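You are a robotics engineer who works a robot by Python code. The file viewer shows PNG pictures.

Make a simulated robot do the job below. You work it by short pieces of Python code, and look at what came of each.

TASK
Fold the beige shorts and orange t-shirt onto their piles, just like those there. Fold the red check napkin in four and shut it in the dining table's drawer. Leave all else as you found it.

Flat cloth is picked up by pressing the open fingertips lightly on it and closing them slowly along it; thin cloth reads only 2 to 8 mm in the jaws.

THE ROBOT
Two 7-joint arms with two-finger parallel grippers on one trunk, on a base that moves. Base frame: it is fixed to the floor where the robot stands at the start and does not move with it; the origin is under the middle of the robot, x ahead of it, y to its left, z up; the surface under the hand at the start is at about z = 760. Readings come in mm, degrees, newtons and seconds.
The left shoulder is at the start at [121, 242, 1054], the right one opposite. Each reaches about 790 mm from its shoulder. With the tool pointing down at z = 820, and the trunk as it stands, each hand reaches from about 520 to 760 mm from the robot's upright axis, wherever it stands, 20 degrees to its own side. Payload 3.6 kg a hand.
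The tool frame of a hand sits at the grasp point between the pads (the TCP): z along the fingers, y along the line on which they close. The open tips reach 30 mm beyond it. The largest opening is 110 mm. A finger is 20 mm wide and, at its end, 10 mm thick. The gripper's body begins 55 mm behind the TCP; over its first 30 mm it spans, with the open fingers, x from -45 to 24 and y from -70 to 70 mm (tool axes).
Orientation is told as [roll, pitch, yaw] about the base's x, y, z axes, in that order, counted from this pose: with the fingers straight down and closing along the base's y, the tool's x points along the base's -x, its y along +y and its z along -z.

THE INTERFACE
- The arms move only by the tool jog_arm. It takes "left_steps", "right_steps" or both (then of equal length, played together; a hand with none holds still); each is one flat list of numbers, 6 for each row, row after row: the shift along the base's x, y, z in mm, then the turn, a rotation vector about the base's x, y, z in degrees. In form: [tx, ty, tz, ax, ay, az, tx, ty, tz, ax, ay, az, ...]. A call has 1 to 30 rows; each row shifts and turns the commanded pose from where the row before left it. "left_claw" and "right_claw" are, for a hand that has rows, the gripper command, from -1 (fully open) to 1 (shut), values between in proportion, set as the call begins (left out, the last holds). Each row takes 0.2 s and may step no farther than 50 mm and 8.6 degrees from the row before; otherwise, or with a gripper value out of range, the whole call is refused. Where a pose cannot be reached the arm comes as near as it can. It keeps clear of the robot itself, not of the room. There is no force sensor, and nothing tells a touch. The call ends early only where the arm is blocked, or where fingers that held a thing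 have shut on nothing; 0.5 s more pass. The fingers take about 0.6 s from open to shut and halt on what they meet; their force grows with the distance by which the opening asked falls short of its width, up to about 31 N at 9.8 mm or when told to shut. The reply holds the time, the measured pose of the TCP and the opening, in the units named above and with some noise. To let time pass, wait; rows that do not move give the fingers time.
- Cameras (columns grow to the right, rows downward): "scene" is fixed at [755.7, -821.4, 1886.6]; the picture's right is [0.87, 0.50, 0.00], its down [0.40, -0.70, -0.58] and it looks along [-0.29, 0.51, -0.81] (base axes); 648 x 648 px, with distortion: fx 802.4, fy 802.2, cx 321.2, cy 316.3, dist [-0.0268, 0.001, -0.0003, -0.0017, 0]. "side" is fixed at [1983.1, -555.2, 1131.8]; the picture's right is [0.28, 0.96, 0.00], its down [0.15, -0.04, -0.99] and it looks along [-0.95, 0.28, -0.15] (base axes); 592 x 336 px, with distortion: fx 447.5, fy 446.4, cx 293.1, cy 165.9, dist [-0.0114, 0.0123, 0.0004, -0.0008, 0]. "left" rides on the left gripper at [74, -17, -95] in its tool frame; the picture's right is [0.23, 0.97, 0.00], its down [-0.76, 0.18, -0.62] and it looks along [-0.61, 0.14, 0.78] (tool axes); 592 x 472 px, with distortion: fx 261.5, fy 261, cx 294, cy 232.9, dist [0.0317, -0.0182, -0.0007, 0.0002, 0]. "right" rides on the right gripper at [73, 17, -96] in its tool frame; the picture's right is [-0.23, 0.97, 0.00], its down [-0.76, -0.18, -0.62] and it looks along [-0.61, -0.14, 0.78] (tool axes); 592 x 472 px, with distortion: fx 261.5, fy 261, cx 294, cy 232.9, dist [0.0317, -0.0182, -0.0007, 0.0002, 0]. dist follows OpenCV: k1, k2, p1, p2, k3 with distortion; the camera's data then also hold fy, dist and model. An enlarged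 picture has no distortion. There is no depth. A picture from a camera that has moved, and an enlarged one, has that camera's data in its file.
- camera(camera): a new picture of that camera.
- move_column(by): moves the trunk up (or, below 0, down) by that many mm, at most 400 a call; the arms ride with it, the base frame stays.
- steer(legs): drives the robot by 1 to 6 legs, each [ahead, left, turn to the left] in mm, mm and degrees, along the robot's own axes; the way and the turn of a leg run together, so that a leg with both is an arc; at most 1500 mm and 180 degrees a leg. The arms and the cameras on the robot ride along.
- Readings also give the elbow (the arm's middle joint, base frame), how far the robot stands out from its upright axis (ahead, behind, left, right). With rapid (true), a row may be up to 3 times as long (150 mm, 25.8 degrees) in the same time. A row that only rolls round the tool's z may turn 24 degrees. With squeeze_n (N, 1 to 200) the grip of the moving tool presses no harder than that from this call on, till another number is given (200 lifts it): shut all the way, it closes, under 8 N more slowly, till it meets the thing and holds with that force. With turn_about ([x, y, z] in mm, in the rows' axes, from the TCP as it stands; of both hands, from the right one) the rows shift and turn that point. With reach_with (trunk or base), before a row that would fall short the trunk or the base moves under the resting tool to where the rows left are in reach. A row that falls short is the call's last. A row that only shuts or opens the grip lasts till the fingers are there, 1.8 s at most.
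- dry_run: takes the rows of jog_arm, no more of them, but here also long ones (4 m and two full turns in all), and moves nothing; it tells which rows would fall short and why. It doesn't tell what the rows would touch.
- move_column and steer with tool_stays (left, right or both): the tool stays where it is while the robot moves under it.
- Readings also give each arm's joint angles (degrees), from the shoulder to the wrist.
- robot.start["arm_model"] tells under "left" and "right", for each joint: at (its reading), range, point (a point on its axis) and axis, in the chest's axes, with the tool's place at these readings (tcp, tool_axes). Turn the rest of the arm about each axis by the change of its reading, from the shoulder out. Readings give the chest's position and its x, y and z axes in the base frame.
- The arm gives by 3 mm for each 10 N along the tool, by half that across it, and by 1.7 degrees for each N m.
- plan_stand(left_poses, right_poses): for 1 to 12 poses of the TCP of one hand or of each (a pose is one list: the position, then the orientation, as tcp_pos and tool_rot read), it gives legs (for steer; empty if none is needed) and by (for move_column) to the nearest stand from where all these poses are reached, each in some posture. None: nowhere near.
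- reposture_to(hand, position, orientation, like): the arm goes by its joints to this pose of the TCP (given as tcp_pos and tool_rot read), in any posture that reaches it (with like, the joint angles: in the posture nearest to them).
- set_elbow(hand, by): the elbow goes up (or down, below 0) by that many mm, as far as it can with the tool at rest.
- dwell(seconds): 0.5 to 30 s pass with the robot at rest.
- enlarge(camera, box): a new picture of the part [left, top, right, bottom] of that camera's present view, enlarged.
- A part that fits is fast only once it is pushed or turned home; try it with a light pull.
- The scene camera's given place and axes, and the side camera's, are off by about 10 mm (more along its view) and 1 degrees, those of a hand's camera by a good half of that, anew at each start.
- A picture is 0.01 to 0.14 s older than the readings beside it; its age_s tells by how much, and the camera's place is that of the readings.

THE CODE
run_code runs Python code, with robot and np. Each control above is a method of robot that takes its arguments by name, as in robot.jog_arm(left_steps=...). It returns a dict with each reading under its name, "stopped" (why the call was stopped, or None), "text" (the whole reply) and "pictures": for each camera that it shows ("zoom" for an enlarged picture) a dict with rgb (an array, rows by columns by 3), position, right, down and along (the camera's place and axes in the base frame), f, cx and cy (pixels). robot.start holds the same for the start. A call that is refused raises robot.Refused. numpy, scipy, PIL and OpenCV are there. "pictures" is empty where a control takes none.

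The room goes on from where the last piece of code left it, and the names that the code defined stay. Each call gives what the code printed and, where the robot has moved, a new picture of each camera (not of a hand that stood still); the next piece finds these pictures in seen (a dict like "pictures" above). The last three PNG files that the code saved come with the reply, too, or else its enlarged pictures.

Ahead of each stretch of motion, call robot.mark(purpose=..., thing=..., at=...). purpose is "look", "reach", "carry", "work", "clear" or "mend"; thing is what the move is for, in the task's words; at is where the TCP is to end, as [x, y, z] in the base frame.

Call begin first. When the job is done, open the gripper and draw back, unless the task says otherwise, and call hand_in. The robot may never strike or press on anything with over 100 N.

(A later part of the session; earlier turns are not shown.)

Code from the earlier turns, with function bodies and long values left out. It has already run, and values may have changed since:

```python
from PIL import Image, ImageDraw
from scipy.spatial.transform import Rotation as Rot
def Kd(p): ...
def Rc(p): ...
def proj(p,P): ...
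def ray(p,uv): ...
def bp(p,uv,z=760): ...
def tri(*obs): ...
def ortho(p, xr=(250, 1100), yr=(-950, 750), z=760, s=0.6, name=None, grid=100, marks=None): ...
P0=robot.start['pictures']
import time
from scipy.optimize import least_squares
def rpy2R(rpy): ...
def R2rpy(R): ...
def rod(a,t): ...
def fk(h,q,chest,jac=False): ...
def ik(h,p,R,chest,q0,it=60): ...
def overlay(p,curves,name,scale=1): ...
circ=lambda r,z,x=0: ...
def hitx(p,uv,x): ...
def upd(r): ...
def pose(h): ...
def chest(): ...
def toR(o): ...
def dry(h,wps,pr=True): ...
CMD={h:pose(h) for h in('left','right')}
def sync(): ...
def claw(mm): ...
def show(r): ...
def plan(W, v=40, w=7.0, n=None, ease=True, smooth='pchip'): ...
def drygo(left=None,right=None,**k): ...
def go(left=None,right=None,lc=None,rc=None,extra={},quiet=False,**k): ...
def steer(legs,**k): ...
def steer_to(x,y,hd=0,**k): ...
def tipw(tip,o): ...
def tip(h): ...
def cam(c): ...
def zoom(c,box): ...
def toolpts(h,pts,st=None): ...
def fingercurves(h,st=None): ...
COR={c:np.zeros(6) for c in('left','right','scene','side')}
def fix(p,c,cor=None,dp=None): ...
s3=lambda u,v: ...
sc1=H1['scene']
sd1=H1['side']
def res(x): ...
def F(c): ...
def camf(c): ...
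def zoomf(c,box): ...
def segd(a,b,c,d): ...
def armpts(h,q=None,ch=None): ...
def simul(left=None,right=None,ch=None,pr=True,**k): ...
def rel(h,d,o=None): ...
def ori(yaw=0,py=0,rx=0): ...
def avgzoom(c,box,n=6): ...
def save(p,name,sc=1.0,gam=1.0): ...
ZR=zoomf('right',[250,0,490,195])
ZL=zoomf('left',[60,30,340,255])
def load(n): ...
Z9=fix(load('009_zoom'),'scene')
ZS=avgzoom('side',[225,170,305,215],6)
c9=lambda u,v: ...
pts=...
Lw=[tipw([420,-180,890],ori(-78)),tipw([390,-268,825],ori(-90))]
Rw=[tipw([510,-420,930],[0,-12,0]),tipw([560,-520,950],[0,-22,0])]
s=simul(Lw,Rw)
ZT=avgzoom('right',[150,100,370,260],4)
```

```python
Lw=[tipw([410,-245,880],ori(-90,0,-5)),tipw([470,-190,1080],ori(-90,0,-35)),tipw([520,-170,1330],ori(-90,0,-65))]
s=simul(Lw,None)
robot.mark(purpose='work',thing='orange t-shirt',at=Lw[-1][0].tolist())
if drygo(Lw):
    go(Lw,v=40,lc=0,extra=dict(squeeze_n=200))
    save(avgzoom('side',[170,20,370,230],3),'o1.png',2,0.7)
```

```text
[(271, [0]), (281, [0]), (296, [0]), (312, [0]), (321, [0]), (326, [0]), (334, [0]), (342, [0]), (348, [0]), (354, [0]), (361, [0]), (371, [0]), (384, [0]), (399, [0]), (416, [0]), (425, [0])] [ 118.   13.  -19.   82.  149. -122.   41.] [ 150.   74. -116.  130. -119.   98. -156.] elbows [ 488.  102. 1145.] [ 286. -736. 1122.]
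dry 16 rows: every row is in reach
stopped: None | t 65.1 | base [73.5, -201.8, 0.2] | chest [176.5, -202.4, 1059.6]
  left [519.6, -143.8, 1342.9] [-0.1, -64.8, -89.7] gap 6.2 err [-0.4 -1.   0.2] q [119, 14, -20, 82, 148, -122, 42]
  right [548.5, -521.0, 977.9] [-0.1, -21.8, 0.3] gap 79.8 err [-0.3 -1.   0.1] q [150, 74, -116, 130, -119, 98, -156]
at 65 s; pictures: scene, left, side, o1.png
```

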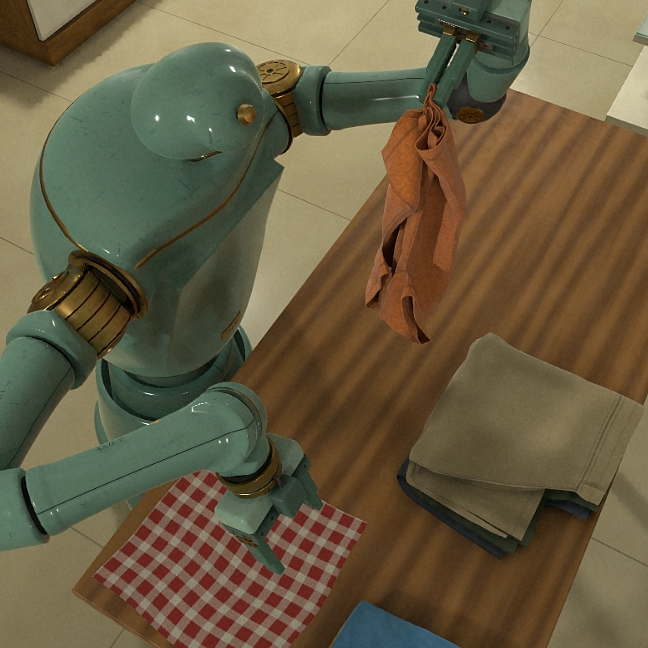

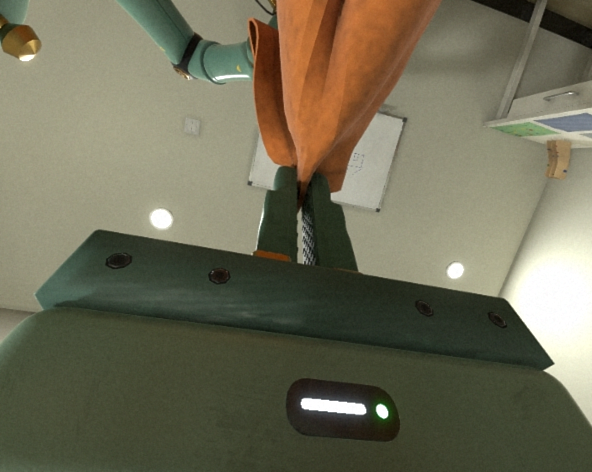

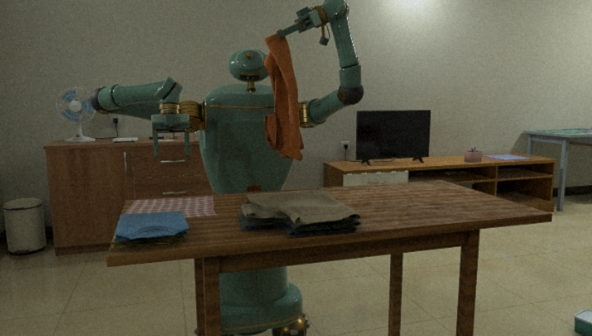

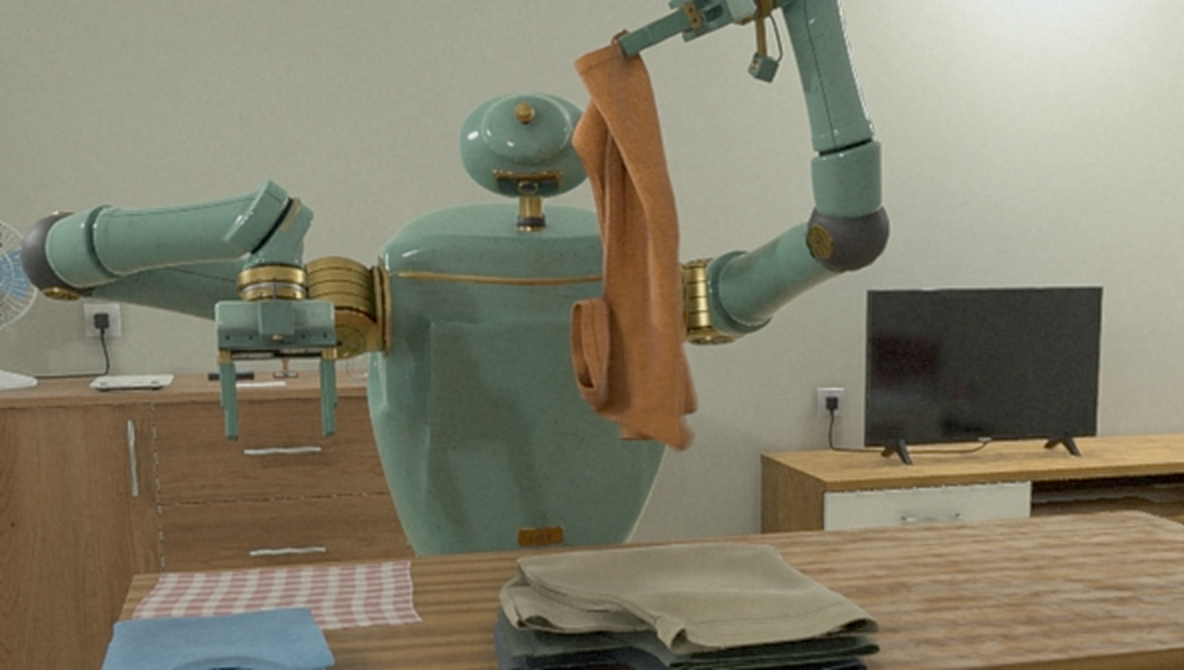

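```python
Za=avgzoom('scene',[365,70,485,215],3); Zb=avgzoom('scene',[350,215,470,350],3)
save(Za,'o1.png',1.6,0.7); save(Zb,'o2.png',1.6,0.7)
Zc=avgzoom('side',[240,25,330,97],5); Zd=avgzoom('side',[240,95,330,167],5)
I=Image.new('RGB',(592,672)); I.paste(Image.fromarray(Zc['rgb']),(0,0)); I.paste(Image.fromarray(Zd['rgb']),(0,336))
save({'rgb':np.array(I)},'o3.png',1.8,0.65)
```

```text
at 71 s; pictures: o1.png, o2.png, o3.png
```

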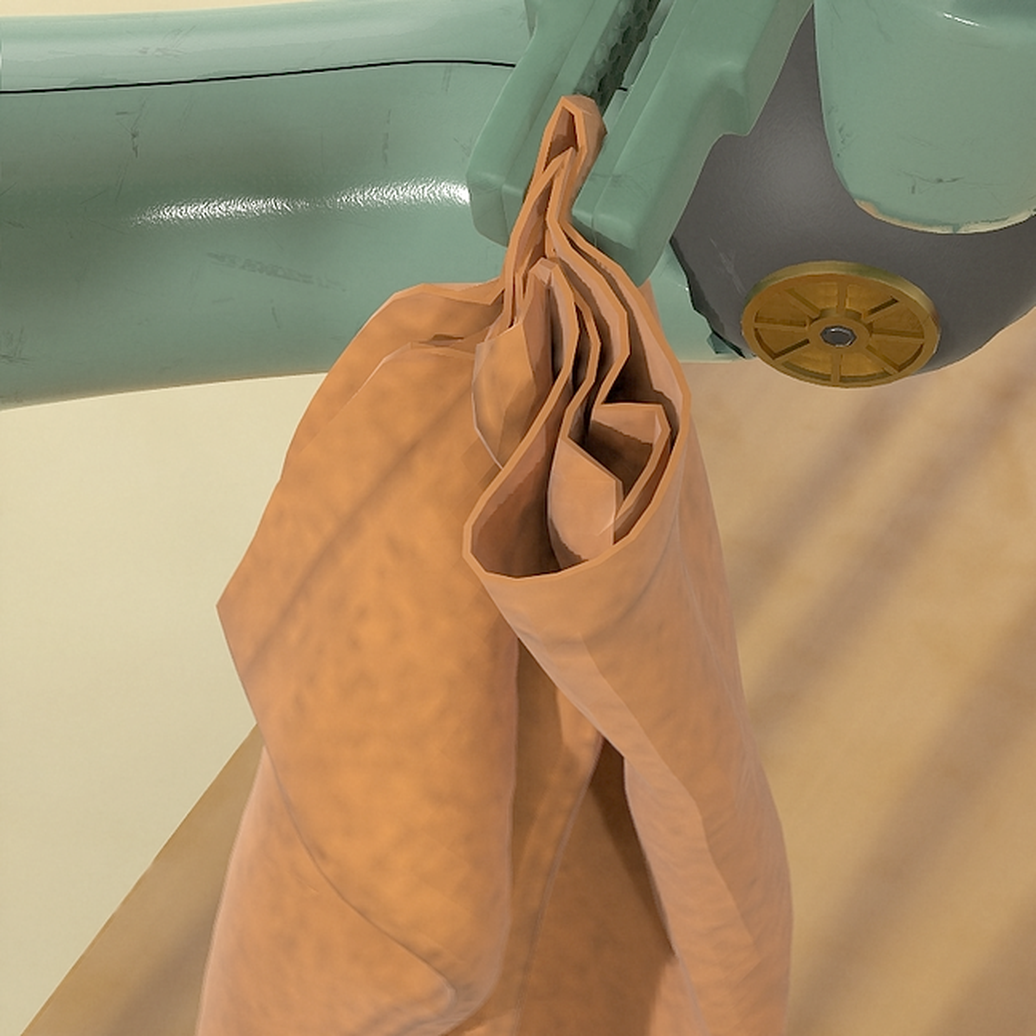

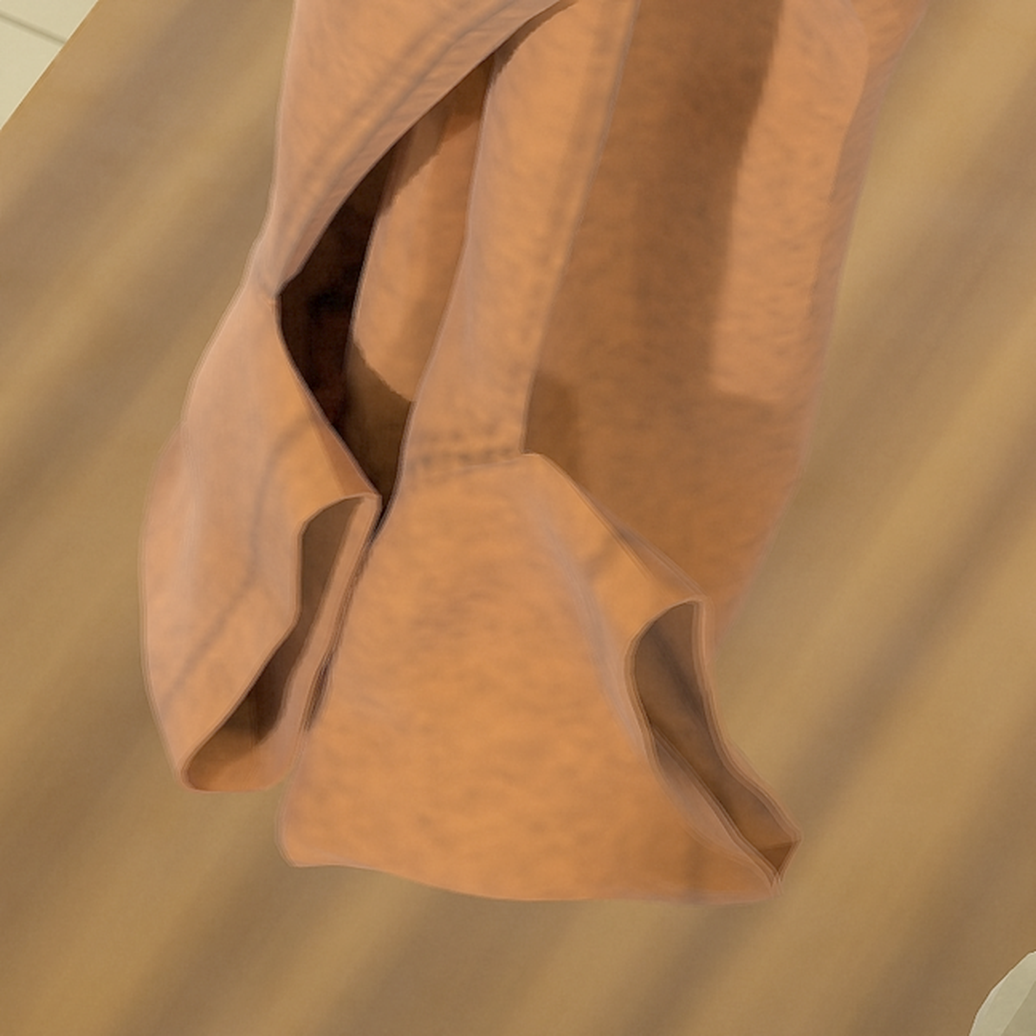

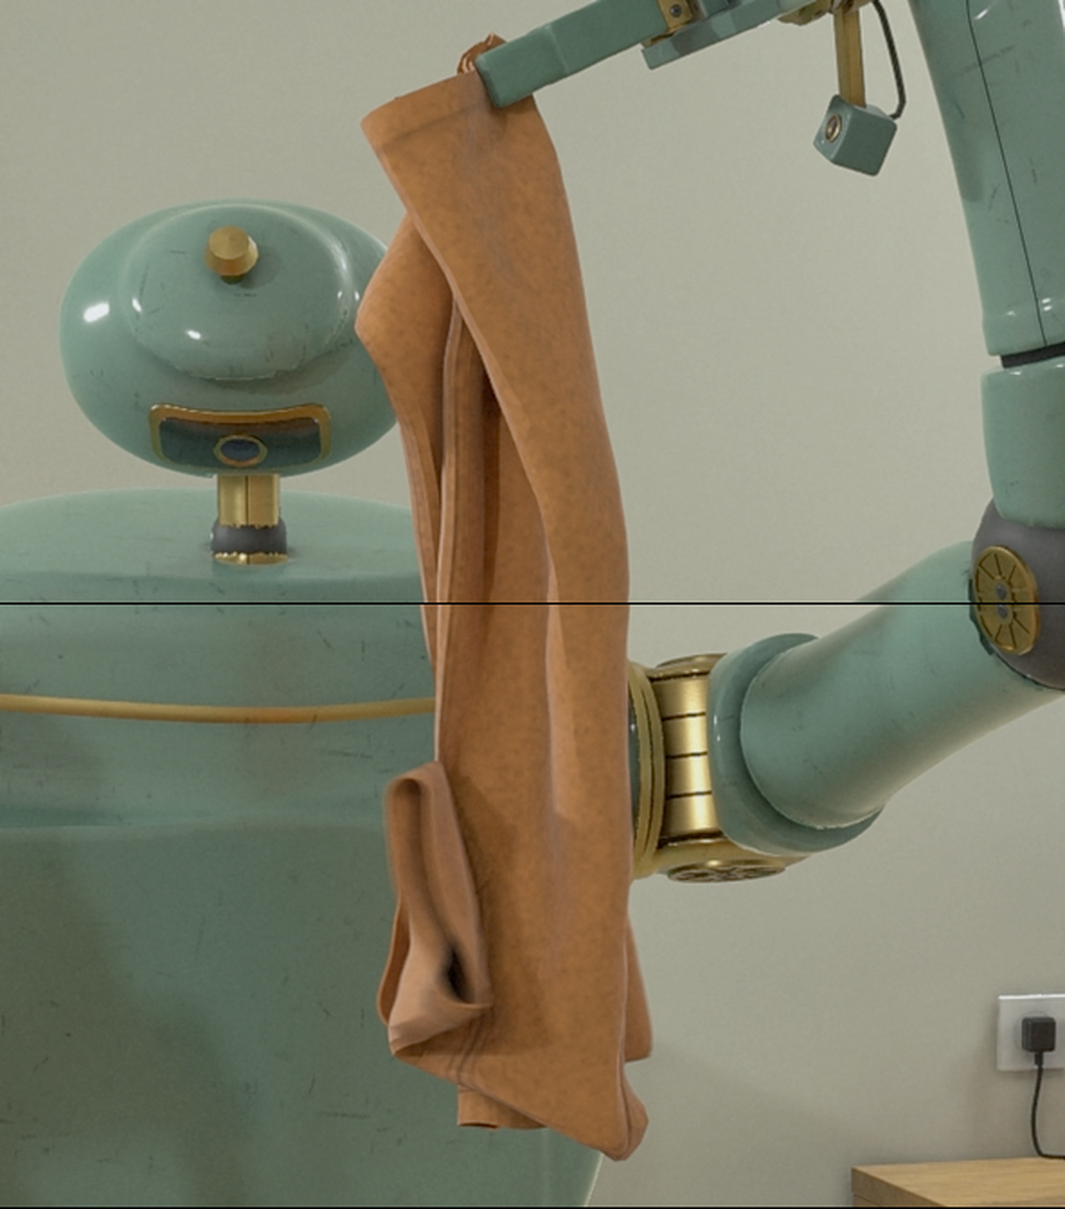

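```python
Za=zoomf('scene',[365,70,485,215]); Zc=avgzoom('side',[240,25,330,97],3); Ze=zoomf('left',[180,0,400,200])
save(Za,'o1.png',1.6,0.7); save(Zc,'o2.png',1.8,0.7); save(Ze,'o3.png',1.8,0.7)
print(tri((Za,(218/1.6,606/1.6)),(Zc,(357/1.8,330/1.8))))
print('tip seen',tri((Za,(560/1.6,245/1.6)),(Zc,(485/1.8,85/1.8))),tip('left'), proj(Za,tip('left'))*1.6, proj(Zc,tip('left'))*1.8)
```

```text
(array([ 474.07459724, -190.41624126, 1235.51009872]), [15.203229748715765, 15.203229748715733])
tip seen (array([ 518.14293908, -156.63407068, 1317.49753136]), [1.130389564959069, 1.1303895649589888]) [ 519.6897699  -170.94467229 1330.12664071] [[533.57210782 241.9907835 ]] [[451.82508993  48.67544687]]
at 71 s; pictures: o1.png, o2.png, o3.png
```

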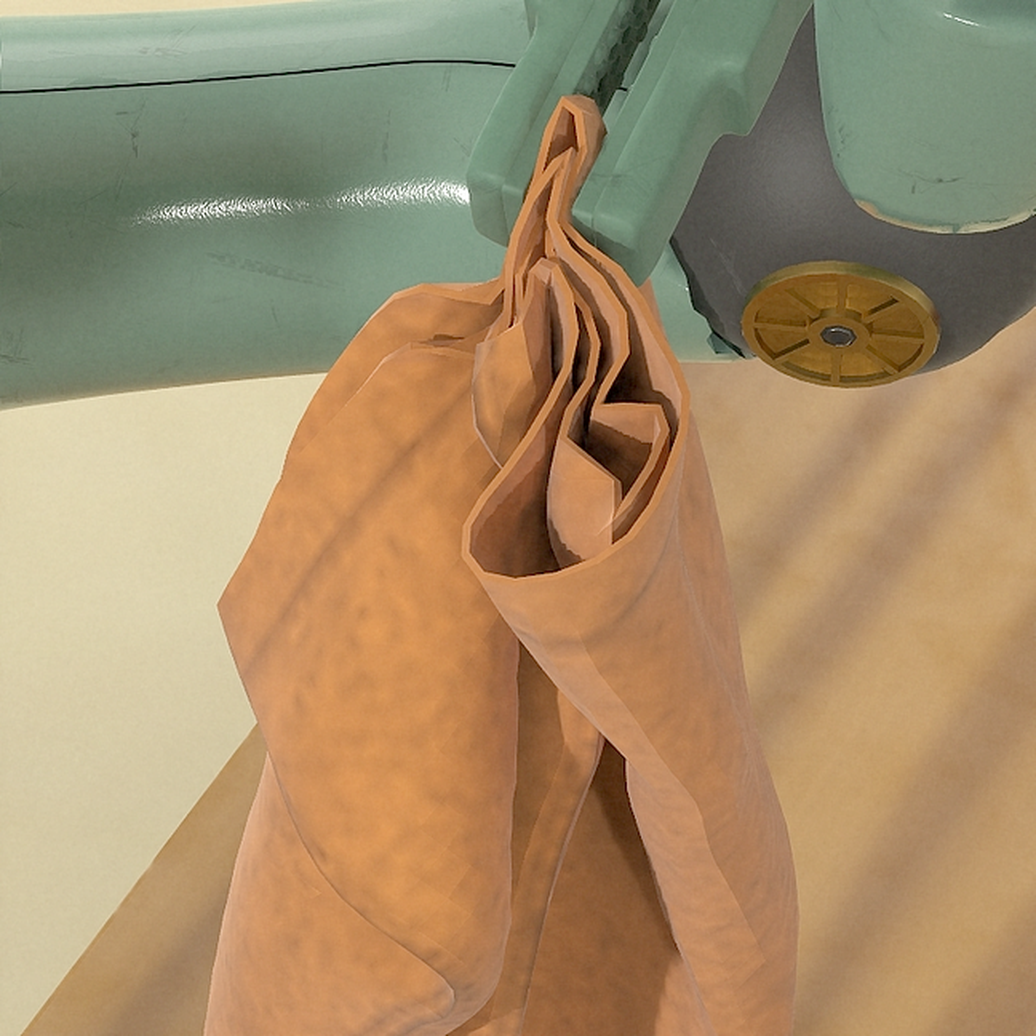

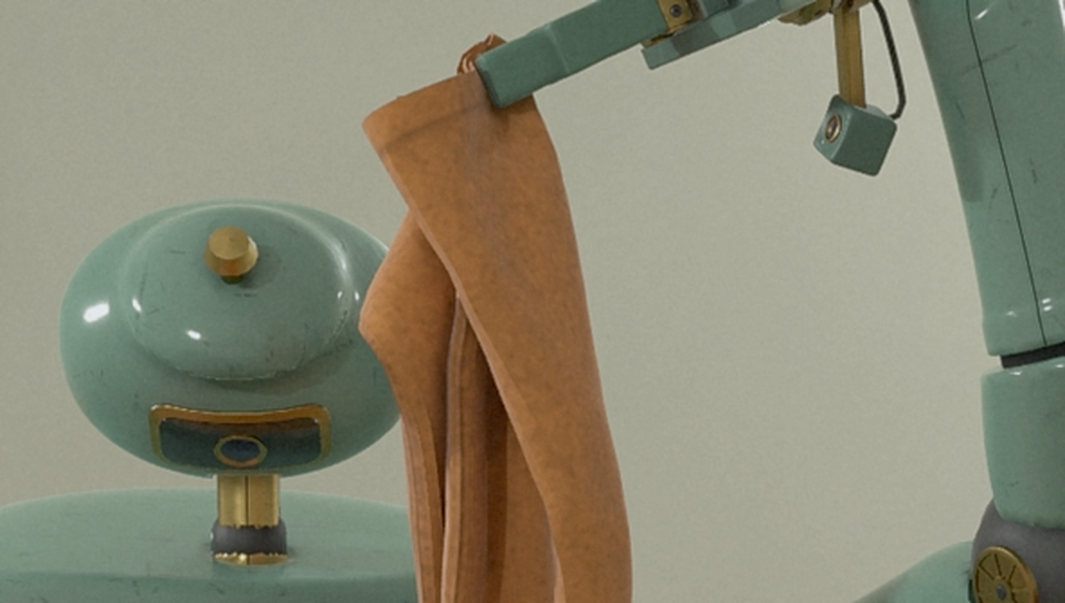

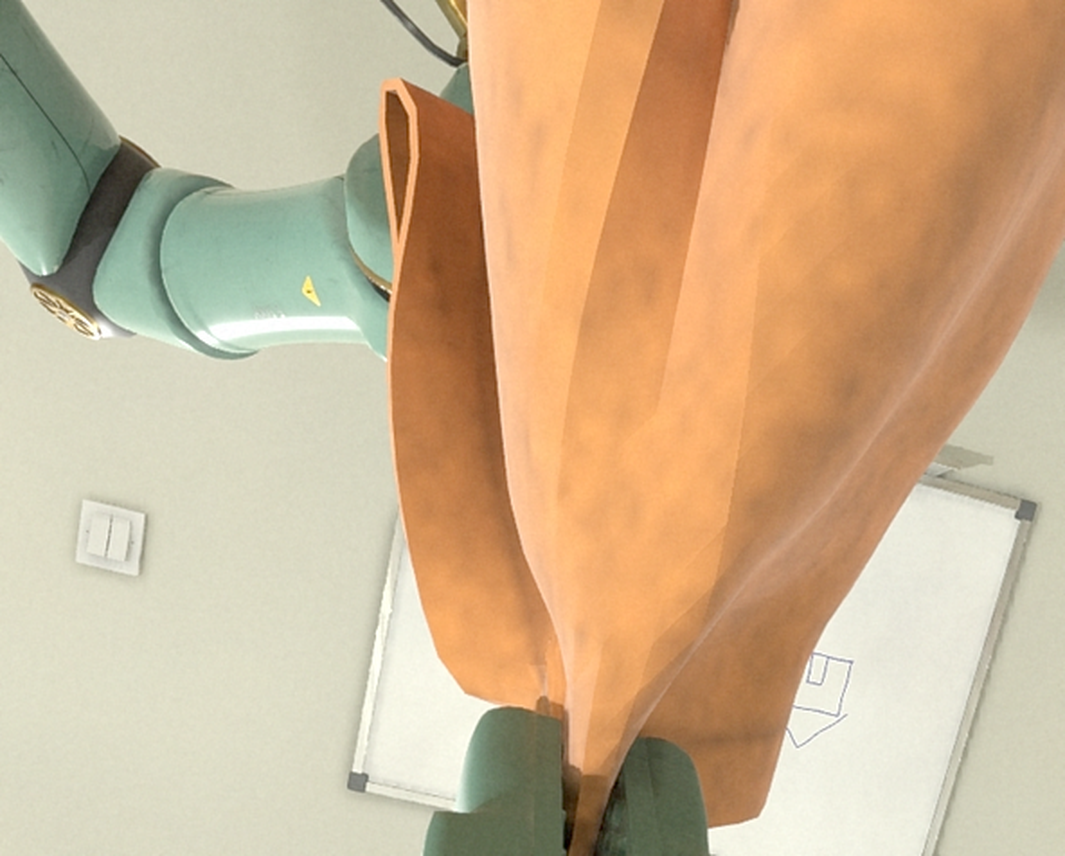

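```python
Zs=avgzoom('side',[140,100,210,170],3); Zr=zoomf('scene',[220,470,340,590])
overlay(Zs,fingercurves('right'),'o1.png',1.8); overlay(Zr,fingercurves('right'),'o2.png',1.4)
A=Za.copy(); overlay(Za,fingercurves('left'),'o3.png',1.6)
print(tri((Za,(218/1.6,606/1.6)),(Ze,(393/1.8,80/1.8))))
print(tri((Za,(390/1.6,295/1.6)),(Ze,(440/1.8,660/1.8))))
```

```text
(array([ 481.67956856, -186.7465675 , 1252.51863291]), [1.0882107666406478, 1.0882107666406524])
(array([ 500.73520938, -178.05179918, 1317.56610603]), [0.024784991573974832, 0.024784991573888988])
at 71 s; pictures: o1.png, o2.png, o3.png
```

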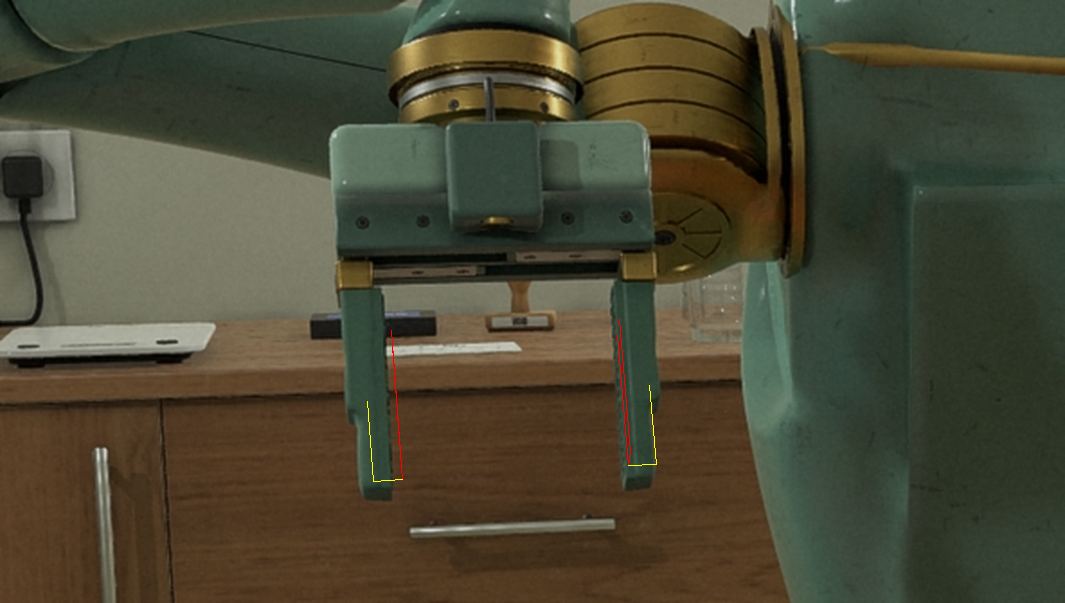

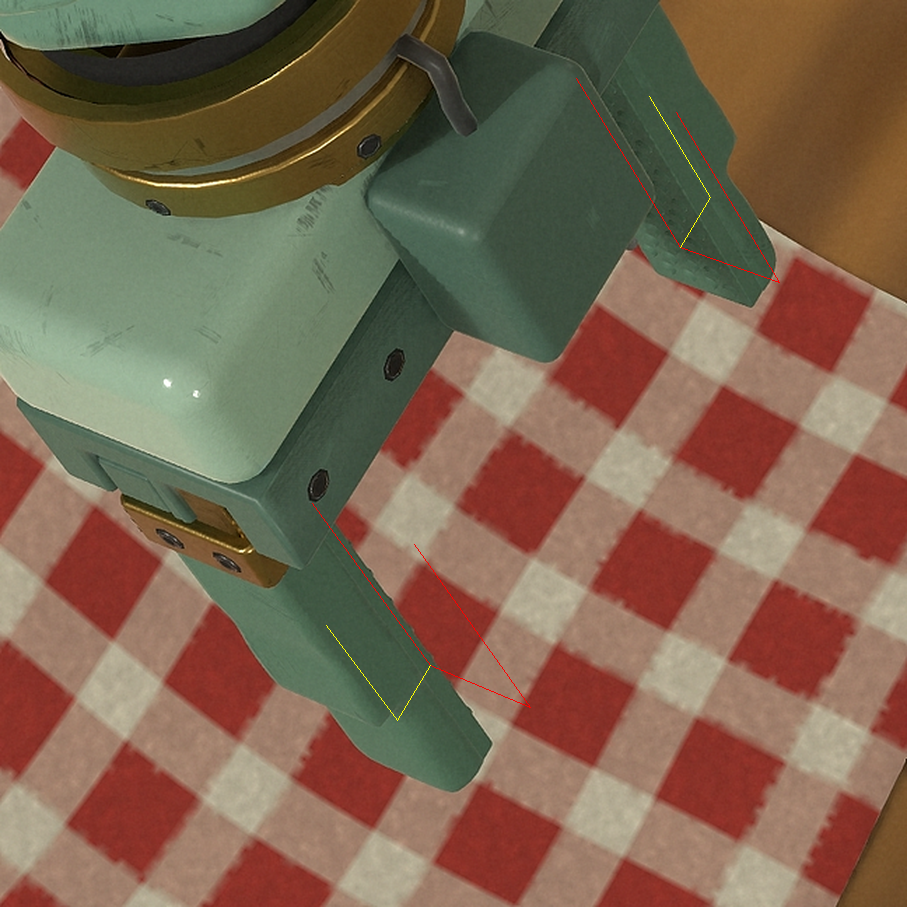

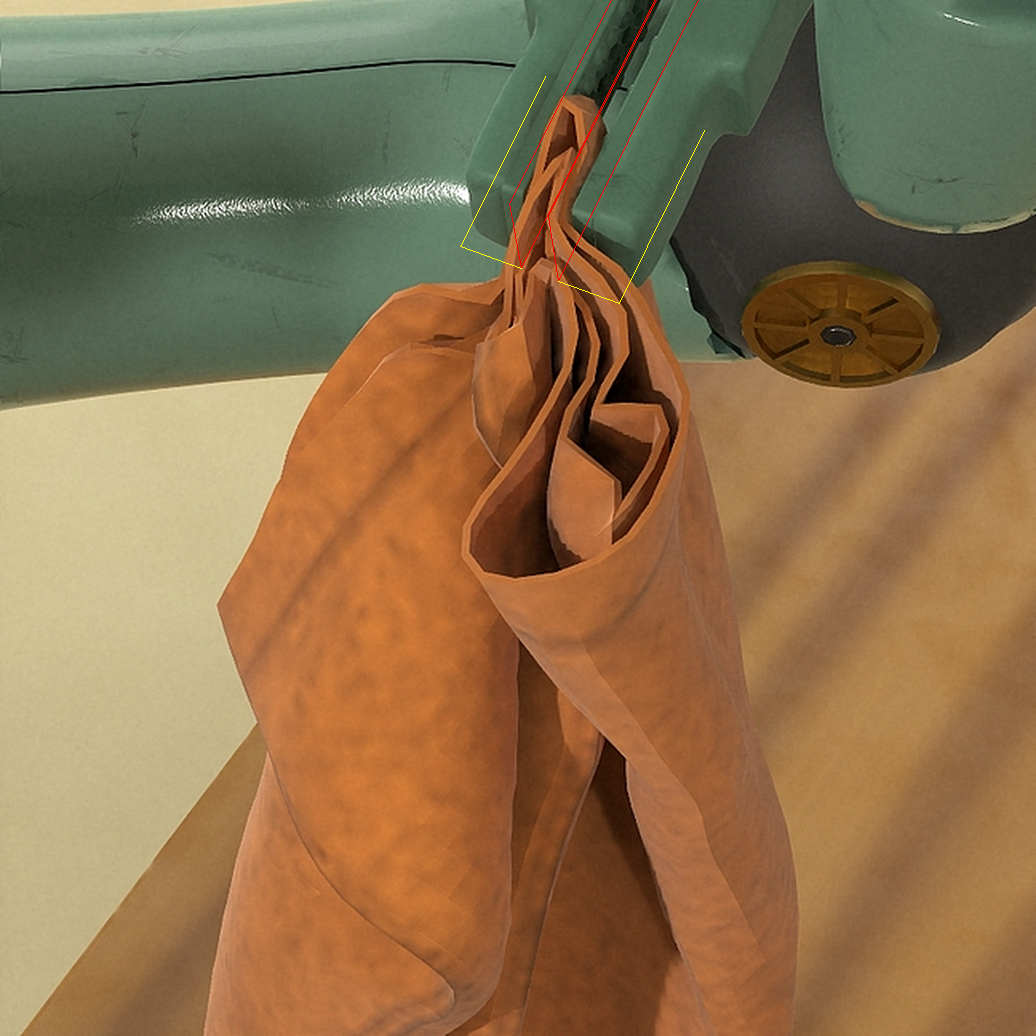

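```python
def refit(c,obs):
    # obs: (fixed picture, point, uv, sigma_mm); returns extra correction composed into COR
    def rs(x):
        r=list(x[:3]/8)+list(x[3:]/1.0)
        for p,Pt,uv,sg in obs:
            q=fix(p,c,x); d=np.linalg.norm(np.array(Pt)-q['position'])
            r+=list((proj(q,Pt)[0]-np.array(uv))*d/q['f']/sg)
        return np.array(r)
    s=least_squares(rs,np.zeros(6)); print(c,s.x.round(2),(s.fun[6:]).round(1)); return s.x
def compose(a,b):
    Ra=Rot.from_rotvec(a[3:],degrees=True); Rb=Rot.from_rotvec(b[3:],degrees=True)
    return np.r_[a[:3]+b[:3]@Ra.as_matrix(),(Rb*Ra).as_rotvec(degrees=True)]
sdf=fix(sd1,'side'); scf=fix(sc1,'scene')
tR=lambda p:toolpts('right',[p])[0]; tL=lambda p:toolpts('left',[p])[0]
xs=refit('scene',[(Zr,tR([-10,40,30]),(752/1.4,306/1.4),2.5),(Zr,tR([10,40,30]),(660/1.4,275/1.4),2.5),(Zr,tR([-10,-40,30]),(492/1.4,744/1.4),2.5),(Za,tL([-10,3,30]),(572/1.6,205/1.6),2.5),
   (scf,[546,295,763],(510.5,206.5),2),(scf,[775,294,763],(627,251),2),(scf,[360,617,765],(486,81),3),(scf,[316,-380,762],(214.5,427.5),3)])
tNR=bp(fix(scf,'scene',xs),[(72,590)],761)[0]; hR=bp(fix(scf,'scene',xs),[(345,277)],763)[0]; print(tNR,hR)
xd=refit('side',[(Zs,tR([0,-45,30]),(377/1.8,494/1.8),2.5),(Zs,tR([0,45,30]),(637/1.8,483/1.8),2.5),(Zc,tL([0,13,30]),(486/1.8,84/1.8),2.5),
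   (sdf,tNR,(126,199),5),(sdf,hR,(308,189),5),(sdf,[898,620,761],(552,202),8)])
COR['scene']=compose(COR['scene'],xs); COR['side']=compose(COR['side'],xd)
Za=fix(Za,'scene',xs); Zc=fix(Zc,'side',xd)
H1c=tri((Za,(218/1.6,606/1.6)),(Ze,(393/1.8,80/1.8)))[0]; print(H1c, proj(Zc,H1c)*1.8)
print(tri((Za,(260/1.6,735/1.6)),(Zc,(375/1.8,350/1.8))), tri((Za,(390/1.6,295/1.6)),(Ze,(440/1.8,660/1.8))))
```

```text
scene [-0.68 -2.51  9.06  0.06 -0.15  0.22] [ 0.7 -0.2  0.2 -0.5  1.1 -0.7 -1.3  0.5  0.3 -0.5  0.2  1.1 -0.2 -0.3
 -1.5  0.2]
[ 289.29405065 -684.30593154  761.        ] [353.53571635 -14.05722928 763.        ]
side [-3.08 -2.67  0.23 -0.35 -0.14  0.59] [ 1.2 -0.4  0.9 -0.7 -2.5 -1.6  0.7  1.6 -0.2  1.  -0.2  3.4]
[ 481.78416896 -186.61172418 1252.53986518] [[405.18125479 288.66480957]]
(array([ 491.27202938, -197.07632232, 1231.54504494]), [6.1771478226247964, 6.177147822624703]) (array([ 500.71430184, -178.66486365, 1317.54929642]), [0.04821192979877418, 0.04821192979892879])
at 71 s; pictures: none, as the robot has not moved
```

```python
def match(pa,uva,pb,curve):
    best=None; c=np.array(curve,float)
    for i in range(len(c)-1):
        for t in np.linspace(0,1,20):
            X,e=tri((pa,uva),(pb,c[i]*(1-t)+c[i+1]*t))
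            if best is None or e[0]<best[1]: best=(X.round(0),round(e[0],1),i+t)
    return best
seam=np.array([(218,606),(235,665),(260,735),(300,830),(370,915),(455,990)])/1.6
print(match(Ze,(470/1.8,115/1.8),Za,seam))
for uv in [(360,330),(378,355),(398,400),(408,480)]: print(uv,match(Zc,np.array(uv)/1.8,Za,seam))
hem=np.array([(218,606),(280,480),(320,390),(390,295)])/1.6
for uv in [(400,240),(390,400),(415,560)]: print(uv,match(Ze,np.array(uv)/1.8,Za,hem))
```

```text
(array([ 492., -198., 1248.]), 0.0, np.float64(1.4210526315789473))
(360, 330) (array([ 521., -215., 1233.]), 0.1, np.float64(3.7894736842105265))
(378, 355) (array([ 519., -208., 1224.]), 0.0, np.float64(3.894736842105263))
(398, 400) (array([ 534., -203., 1206.]), 1.2, np.float64(5.0))
(408, 480) (array([ 526., -191., 1181.]), 9.5, np.float64(5.0))
(400, 240) (array([ 486., -195., 1266.]), 0.0, np.float64(0.15789473684210525))
(390, 400) (array([ 489., -177., 1289.]), 0.0, np.float64(1.7894736842105263))
(415, 560) (array([ 496., -167., 1308.]), 0.2, np.float64(3.0))
at 71 s; pictures: none, as the robot has not moved
```

```python
T1=np.array([600,-170,1330.]); off=Rot.from_euler('z',90,degrees=True).apply(H1c-tip('left')); C1=T1+off; print(C1)
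u=np.array([np.cos(np.radians(50)),np.sin(np.radians(50)),0])
Lw=[tipw(T1,[0,-65,0])]
for o in ([0,-80,50],[0,-70,50],[0,-90,50]):
    Rw=[tipw([570,-420,1100],[0,-55,20]),tipw(C1-70*u+[0,0,14],o)]
    simul(Lw,Rw,w=6); drygo(Lw,Rw,w=6)
```

```text
[ 615.66705188 -207.90560094 1252.41322448]
Traceback (most recent call last):
  File "code49", line 6, in <module>
    simul(Lw,Rw,w=6); drygo(Lw,Rw,w=6)
    ~~~~~^^^^^^^^^^^
  File "code17", line 3, in simul
    o=plan(W,**k); N=len(next(iter(o.values()))[0]); ch=ch or chest()
  File "code10", line 33, in plan
    f=(PchipInterpolator if smooth=='pchip' else (lambda a,b:CubicSpline(a,b,bc_type='natural')))(T,P[h]); ps=f(u); rs=Slerp(T,Q[h])(u)
ValueError: The length of `y` along `axis`=0 doesn't match the length of `x`
at 71 s; pictures: none, as the robot has not moved
```

```python
Lw=[tipw([565,-170,1330],[0,-65,-45]),tipw(T1,[0,-65,0])]
for o in ([0,-80,50],[0,-70,50],[0,-90,50]):
    Rw=[tipw([570,-420,1100],[0,-55,20]),tipw(C1-70*u+[0,0,14],o)]
    simul(Lw,Rw,w=6); drygo(Lw,Rw,w=6)
```

```text
[(421, [0, 0]), (414, [0, 0]), (408, [0, 0]), (403, [0, 0]), (396, [0, 0]), (386, [0, 0]), (372, [0, 0]), (354, [0, 0]), (332, [0, 0]), (305, [0, 0]), (276, [0, 0]), (247, [0, 0]), (216, [0, 0]), (185, [0, 0]), (152, [0, 0]), (136, [0, 0])] [ 151.   13.  -68.   88.  118. -134.  118.] [ 150.   54.  -86.  122. -101.   43. -149.] elbows [ 409.   81. 1280.] [ 342. -681. 1197.]
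dry 16 rows: every row is in reach
[(421, [0, 0]), (415, [0, 0]), (409, [0, 0]), (403, [0, 0]), (397, [0, 0]), (387, [0, 0]), (372, [0, 0]), (354, [0, 0]), (331, [0, 0]), (304, [0, 0]), (275, [0, 0]), (245, [0, 0]), (214, [0, 0]), (182, [0, 0]), (149, [0, 0]), (133, [0, 0])] [ 151.   13.  -68.   88.  118. -134.  118.] [ 153.   50.  -85.  114.  -90.   56. -164.] elbows [ 409.   81. 1280.] [ 347. -665. 1216.]
dry 16 rows: every row is in reach
[(421, [0, 0]), (414, [0, 0]), (408, [0, 0]), (403, [0, 0]), (397, [0, 0]), (389, [0, 0]), (377, [0, 0]), (362, [0, 0]), (343, [0, 0]), (320, [0, 0]), (294, [0, 0]), (268, [0, 0]), (240, [0, 0]), (212, [0, 0]), (184, [0, 0]), (154, [0, 0]), (139, [0, 0])] [ 151.   13.  -68.   88.  118. -134.  119.] [ 146.   57.  -87.  128. -122.   34. -129.] elbows [ 409.   81. 1280.] [ 342. -692. 1178.]
dry 17 rows: every row is in reach
at 71 s; pictures: scene, side
```

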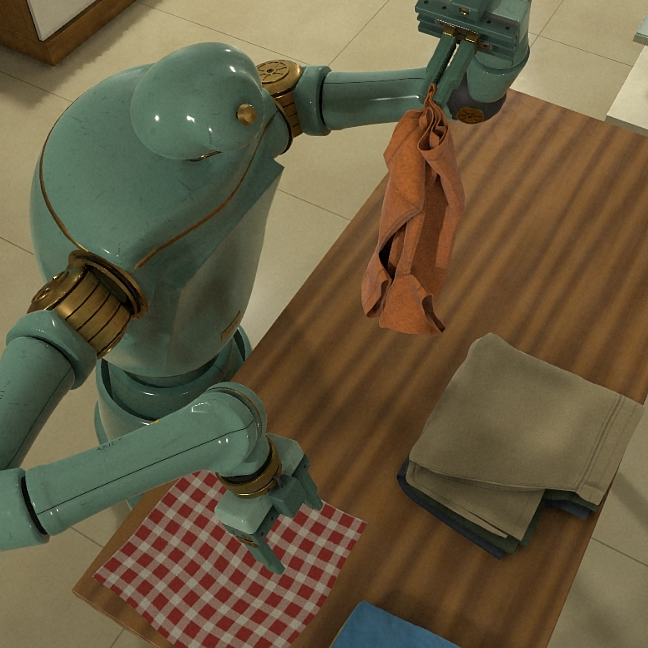

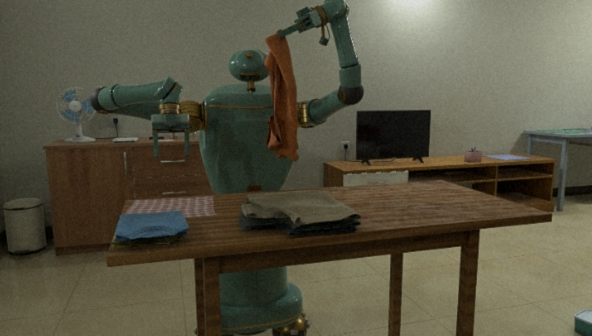

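```python
u=np.array([np.cos(np.radians(62)),np.sin(np.radians(62)),0]); oR=[0,-88,62]
Rw=[tipw([580,-430,1100],[0,-58,25]),tipw(C1-65*u+[0,0,8],oR)]
simul(Lw,Rw,w=6)
robot.mark(purpose='reach',thing='orange t-shirt',at=Rw[-1][0].tolist())
if drygo(Lw,Rw,w=6):
    go(Lw,Rw,w=6,rc=50)
    time.sleep(2)
    Za=zoomf('scene',[400,60,600,260]); Zr=zoomf('right',[150,0,450,260]); Ze=zoomf('left',[150,0,450,260])
    save(Za,'o1.png',1.4,0.7); save(Zr,'o2.png',1.6,0.7); save(Ze,'o3.png',1.6,0.8)
```

```text
[(422, [0, 0]), (419, [0, 0]), (417, [0, 0]), (415, [0, 0]), (411, [0, 0]), (403, [0, 0]), (390, [0, 0]), (373, [0, 0]), (352, [0, 0]), (328, [0, 0]), (303, [0, 0]), (277, [0, 0]), (250, [0, 0]), (221, [0, 0]), (192, [0, 0]), (161, [0, 3]), (145, [0, 5])] [ 151.   13.  -68.   88.  118. -134.  119.] [ 128.   57.  -72.  119.  -90.   32. -167.] elbows [ 409.   81. 1280.] [ 371. -691. 1135.]
dry 17 rows: every row is in reach
stopped: None | t 75.7 | base [73.5, -201.8, 0.2] | chest [176.4, -202.2, 1059.3]
  left [572.0, -171.1, 1342.7] [0.0, -65.2, 0.3] gap 5.7 err [-0.8 -1.1  0. ] q [151, 12, -68, 88, 119, -134, 119]
  right [570.9, -292.6, 1262.2] [3.4, -88.0, 58.6] gap 49.8 err [-0.2 -0.8  0.7] q [125, 56, -68, 118, -88, 35, -172]
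at 77 s; pictures: scene, right, left, side, o1.png, o2.png, o3.png
```

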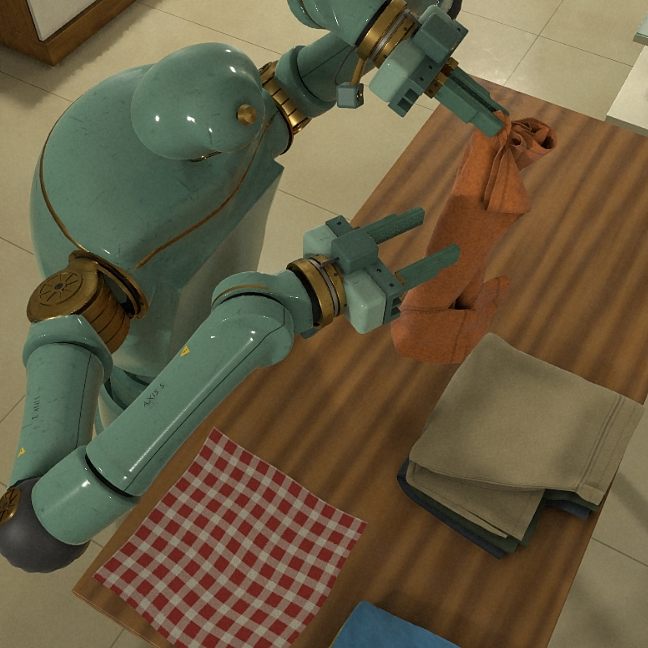

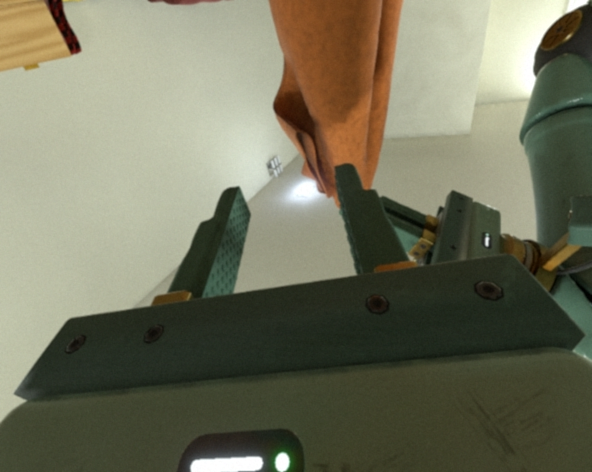

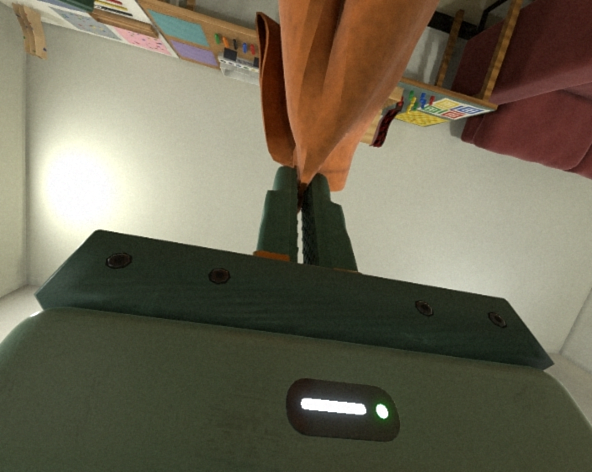

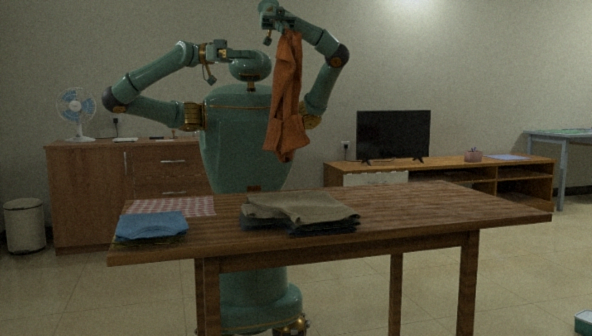

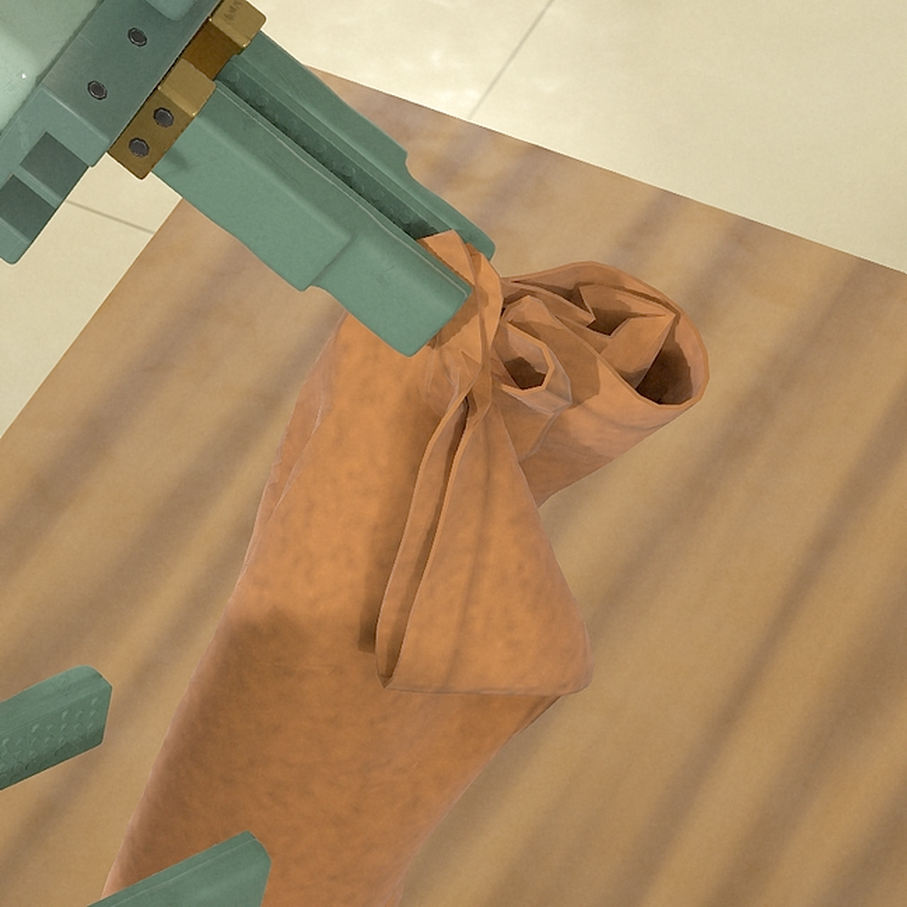

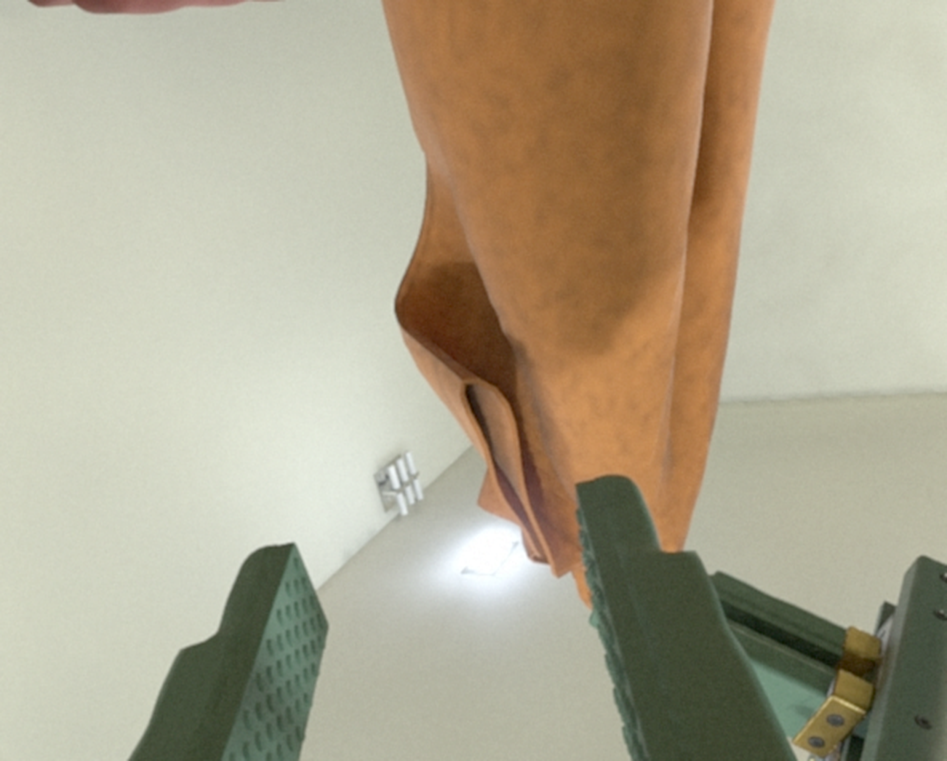

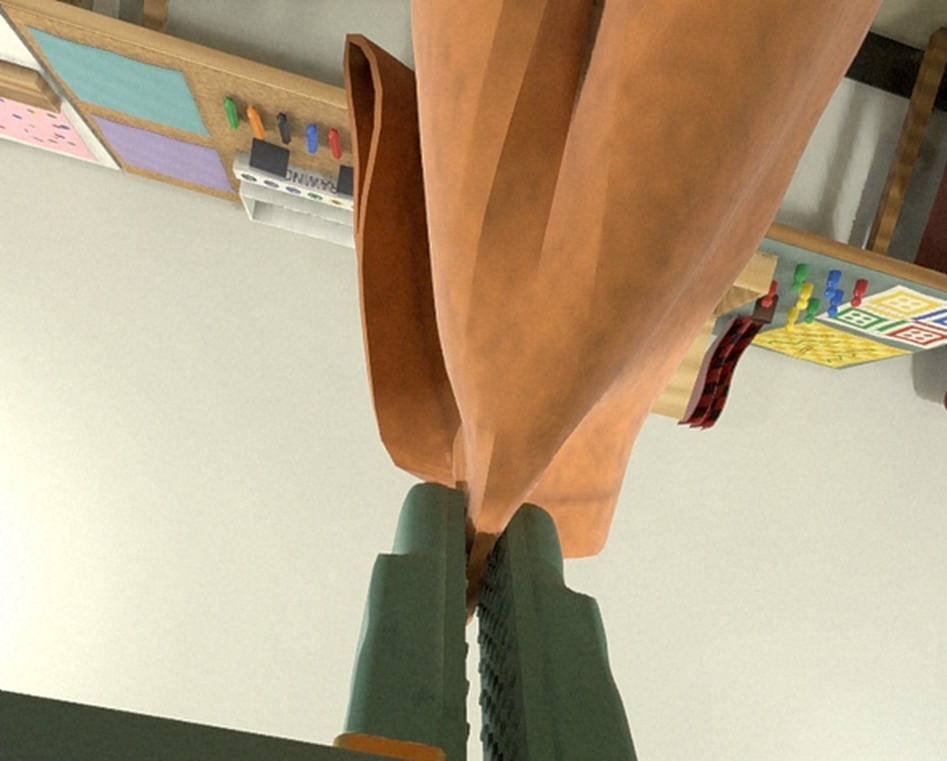

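```python
def intool(h,P): p,R=pose(h); return ((np.array(P)-p)@R).round(0)
for nm,o in dict(corner=[(Za,(385/1.4,688/1.4)),(Zr,(470/1.6,381/1.6)),(Ze,(352/1.6,35/1.6))],corner2=[(Za,(385/1.4,688/1.4)),(Zr,(470/1.6,381/1.6))],far=[(Za,(585/1.4,688/1.4)),(Zr,(398/1.6,312/1.6))],top=[(Za,(465/1.4,400/1.4)),(Zr,(540/1.6,562/1.6))]).items():
    X,e=tri(*o); print(nm,X.round(0),np.round(e,1),intool('right',X))
edge=np.array([(415,70),(425,200),(435,320),(460,430)])/1.6
for uv in [(450,200),(480,290),(515,360)]:
    m=match(Zr,np.array(uv)/1.6,Ze,np.array([(410,-100),(410,0),(415,70),(425,200),(435,320),(460,430)])/1.6); print(uv,m,intool('right',m[0]))
```

```text
corner [ 611. -207. 1250.] [3.2 3.5 1.6] [ 9.  5. 95.]
corner2 [ 612. -205. 1250.] [3.1 3.1] [ 9.  5. 97.]
far [ 652. -170. 1240.] [3.4 3.4] [ 17. -14. 146.]
top [ 611. -180. 1316.] [1.4 1.4] [-58.  17. 117.]
(450, 200) (array([ 612., -200., 1220.]), 7.4, np.float64(0.0)) [ 39.   7. 102.]
(480, 290) (array([ 603., -202., 1233.]), 0.6, np.float64(0.0)) [26. 14. 96.]
(515, 360) (array([ 599., -199., 1249.]), 0.1, np.float64(1.0)) [10. 19. 96.]
at 77 s; pictures: none, as the robot has not moved
```

```python
def trel(h,d,o=None): return (CMD[h][0]+CMD[h][1]@np.array(d,float),o)
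Rw=[trel('right',[-3,-6,45]),trel('right',[-3,-6,89])]
simul(None,Rw,v=22)
robot.mark(purpose='reach',thing='orange t-shirt',at=Rw[-1][0].tolist())
if drygo(None,Rw,v=22):
    go(None,Rw,v=22,rc=34)
    Za=zoomf('scene',[420,110,570,260]); Zr=zoomf('right',[190,70,400,260])
    save(Za,'o1.png',1.4,0.7); save(Zr,'o2.png',1.6,0.7)
```

```text
[(139, [2]), (129, [0]), (119, [0]), (112, [0]), (106, [0]), (105, [0])] [ 151.   12.  -68.   88.  119. -134.  119.] [ 127.   41.  -74.  108. -100.   31. -163.] elbows [ 407.   80. 1281.] [ 430. -628. 1149.]
dry 6 rows: every row is in reach
stopped: None | t 79.0 | base [73.5, -201.8, 0.2] | chest [176.7, -202.2, 1059.2]
  left [572.8, -171.1, 1342.3] [0.0, -65.1, 0.3] gap 5.7 err [-0.  -1.1 -0.4] q [151, 12, -68, 88, 118, -134, 119]
  right [618.4, -216.9, 1261.3] [7.3, -88.0, 54.6] gap 33.7 err [ 0.2 -0.9 -0.1] q [126, 41, -73, 108, -100, 32, -163]
at 79 s; pictures: scene, right, side, o1.png, o2.png
```

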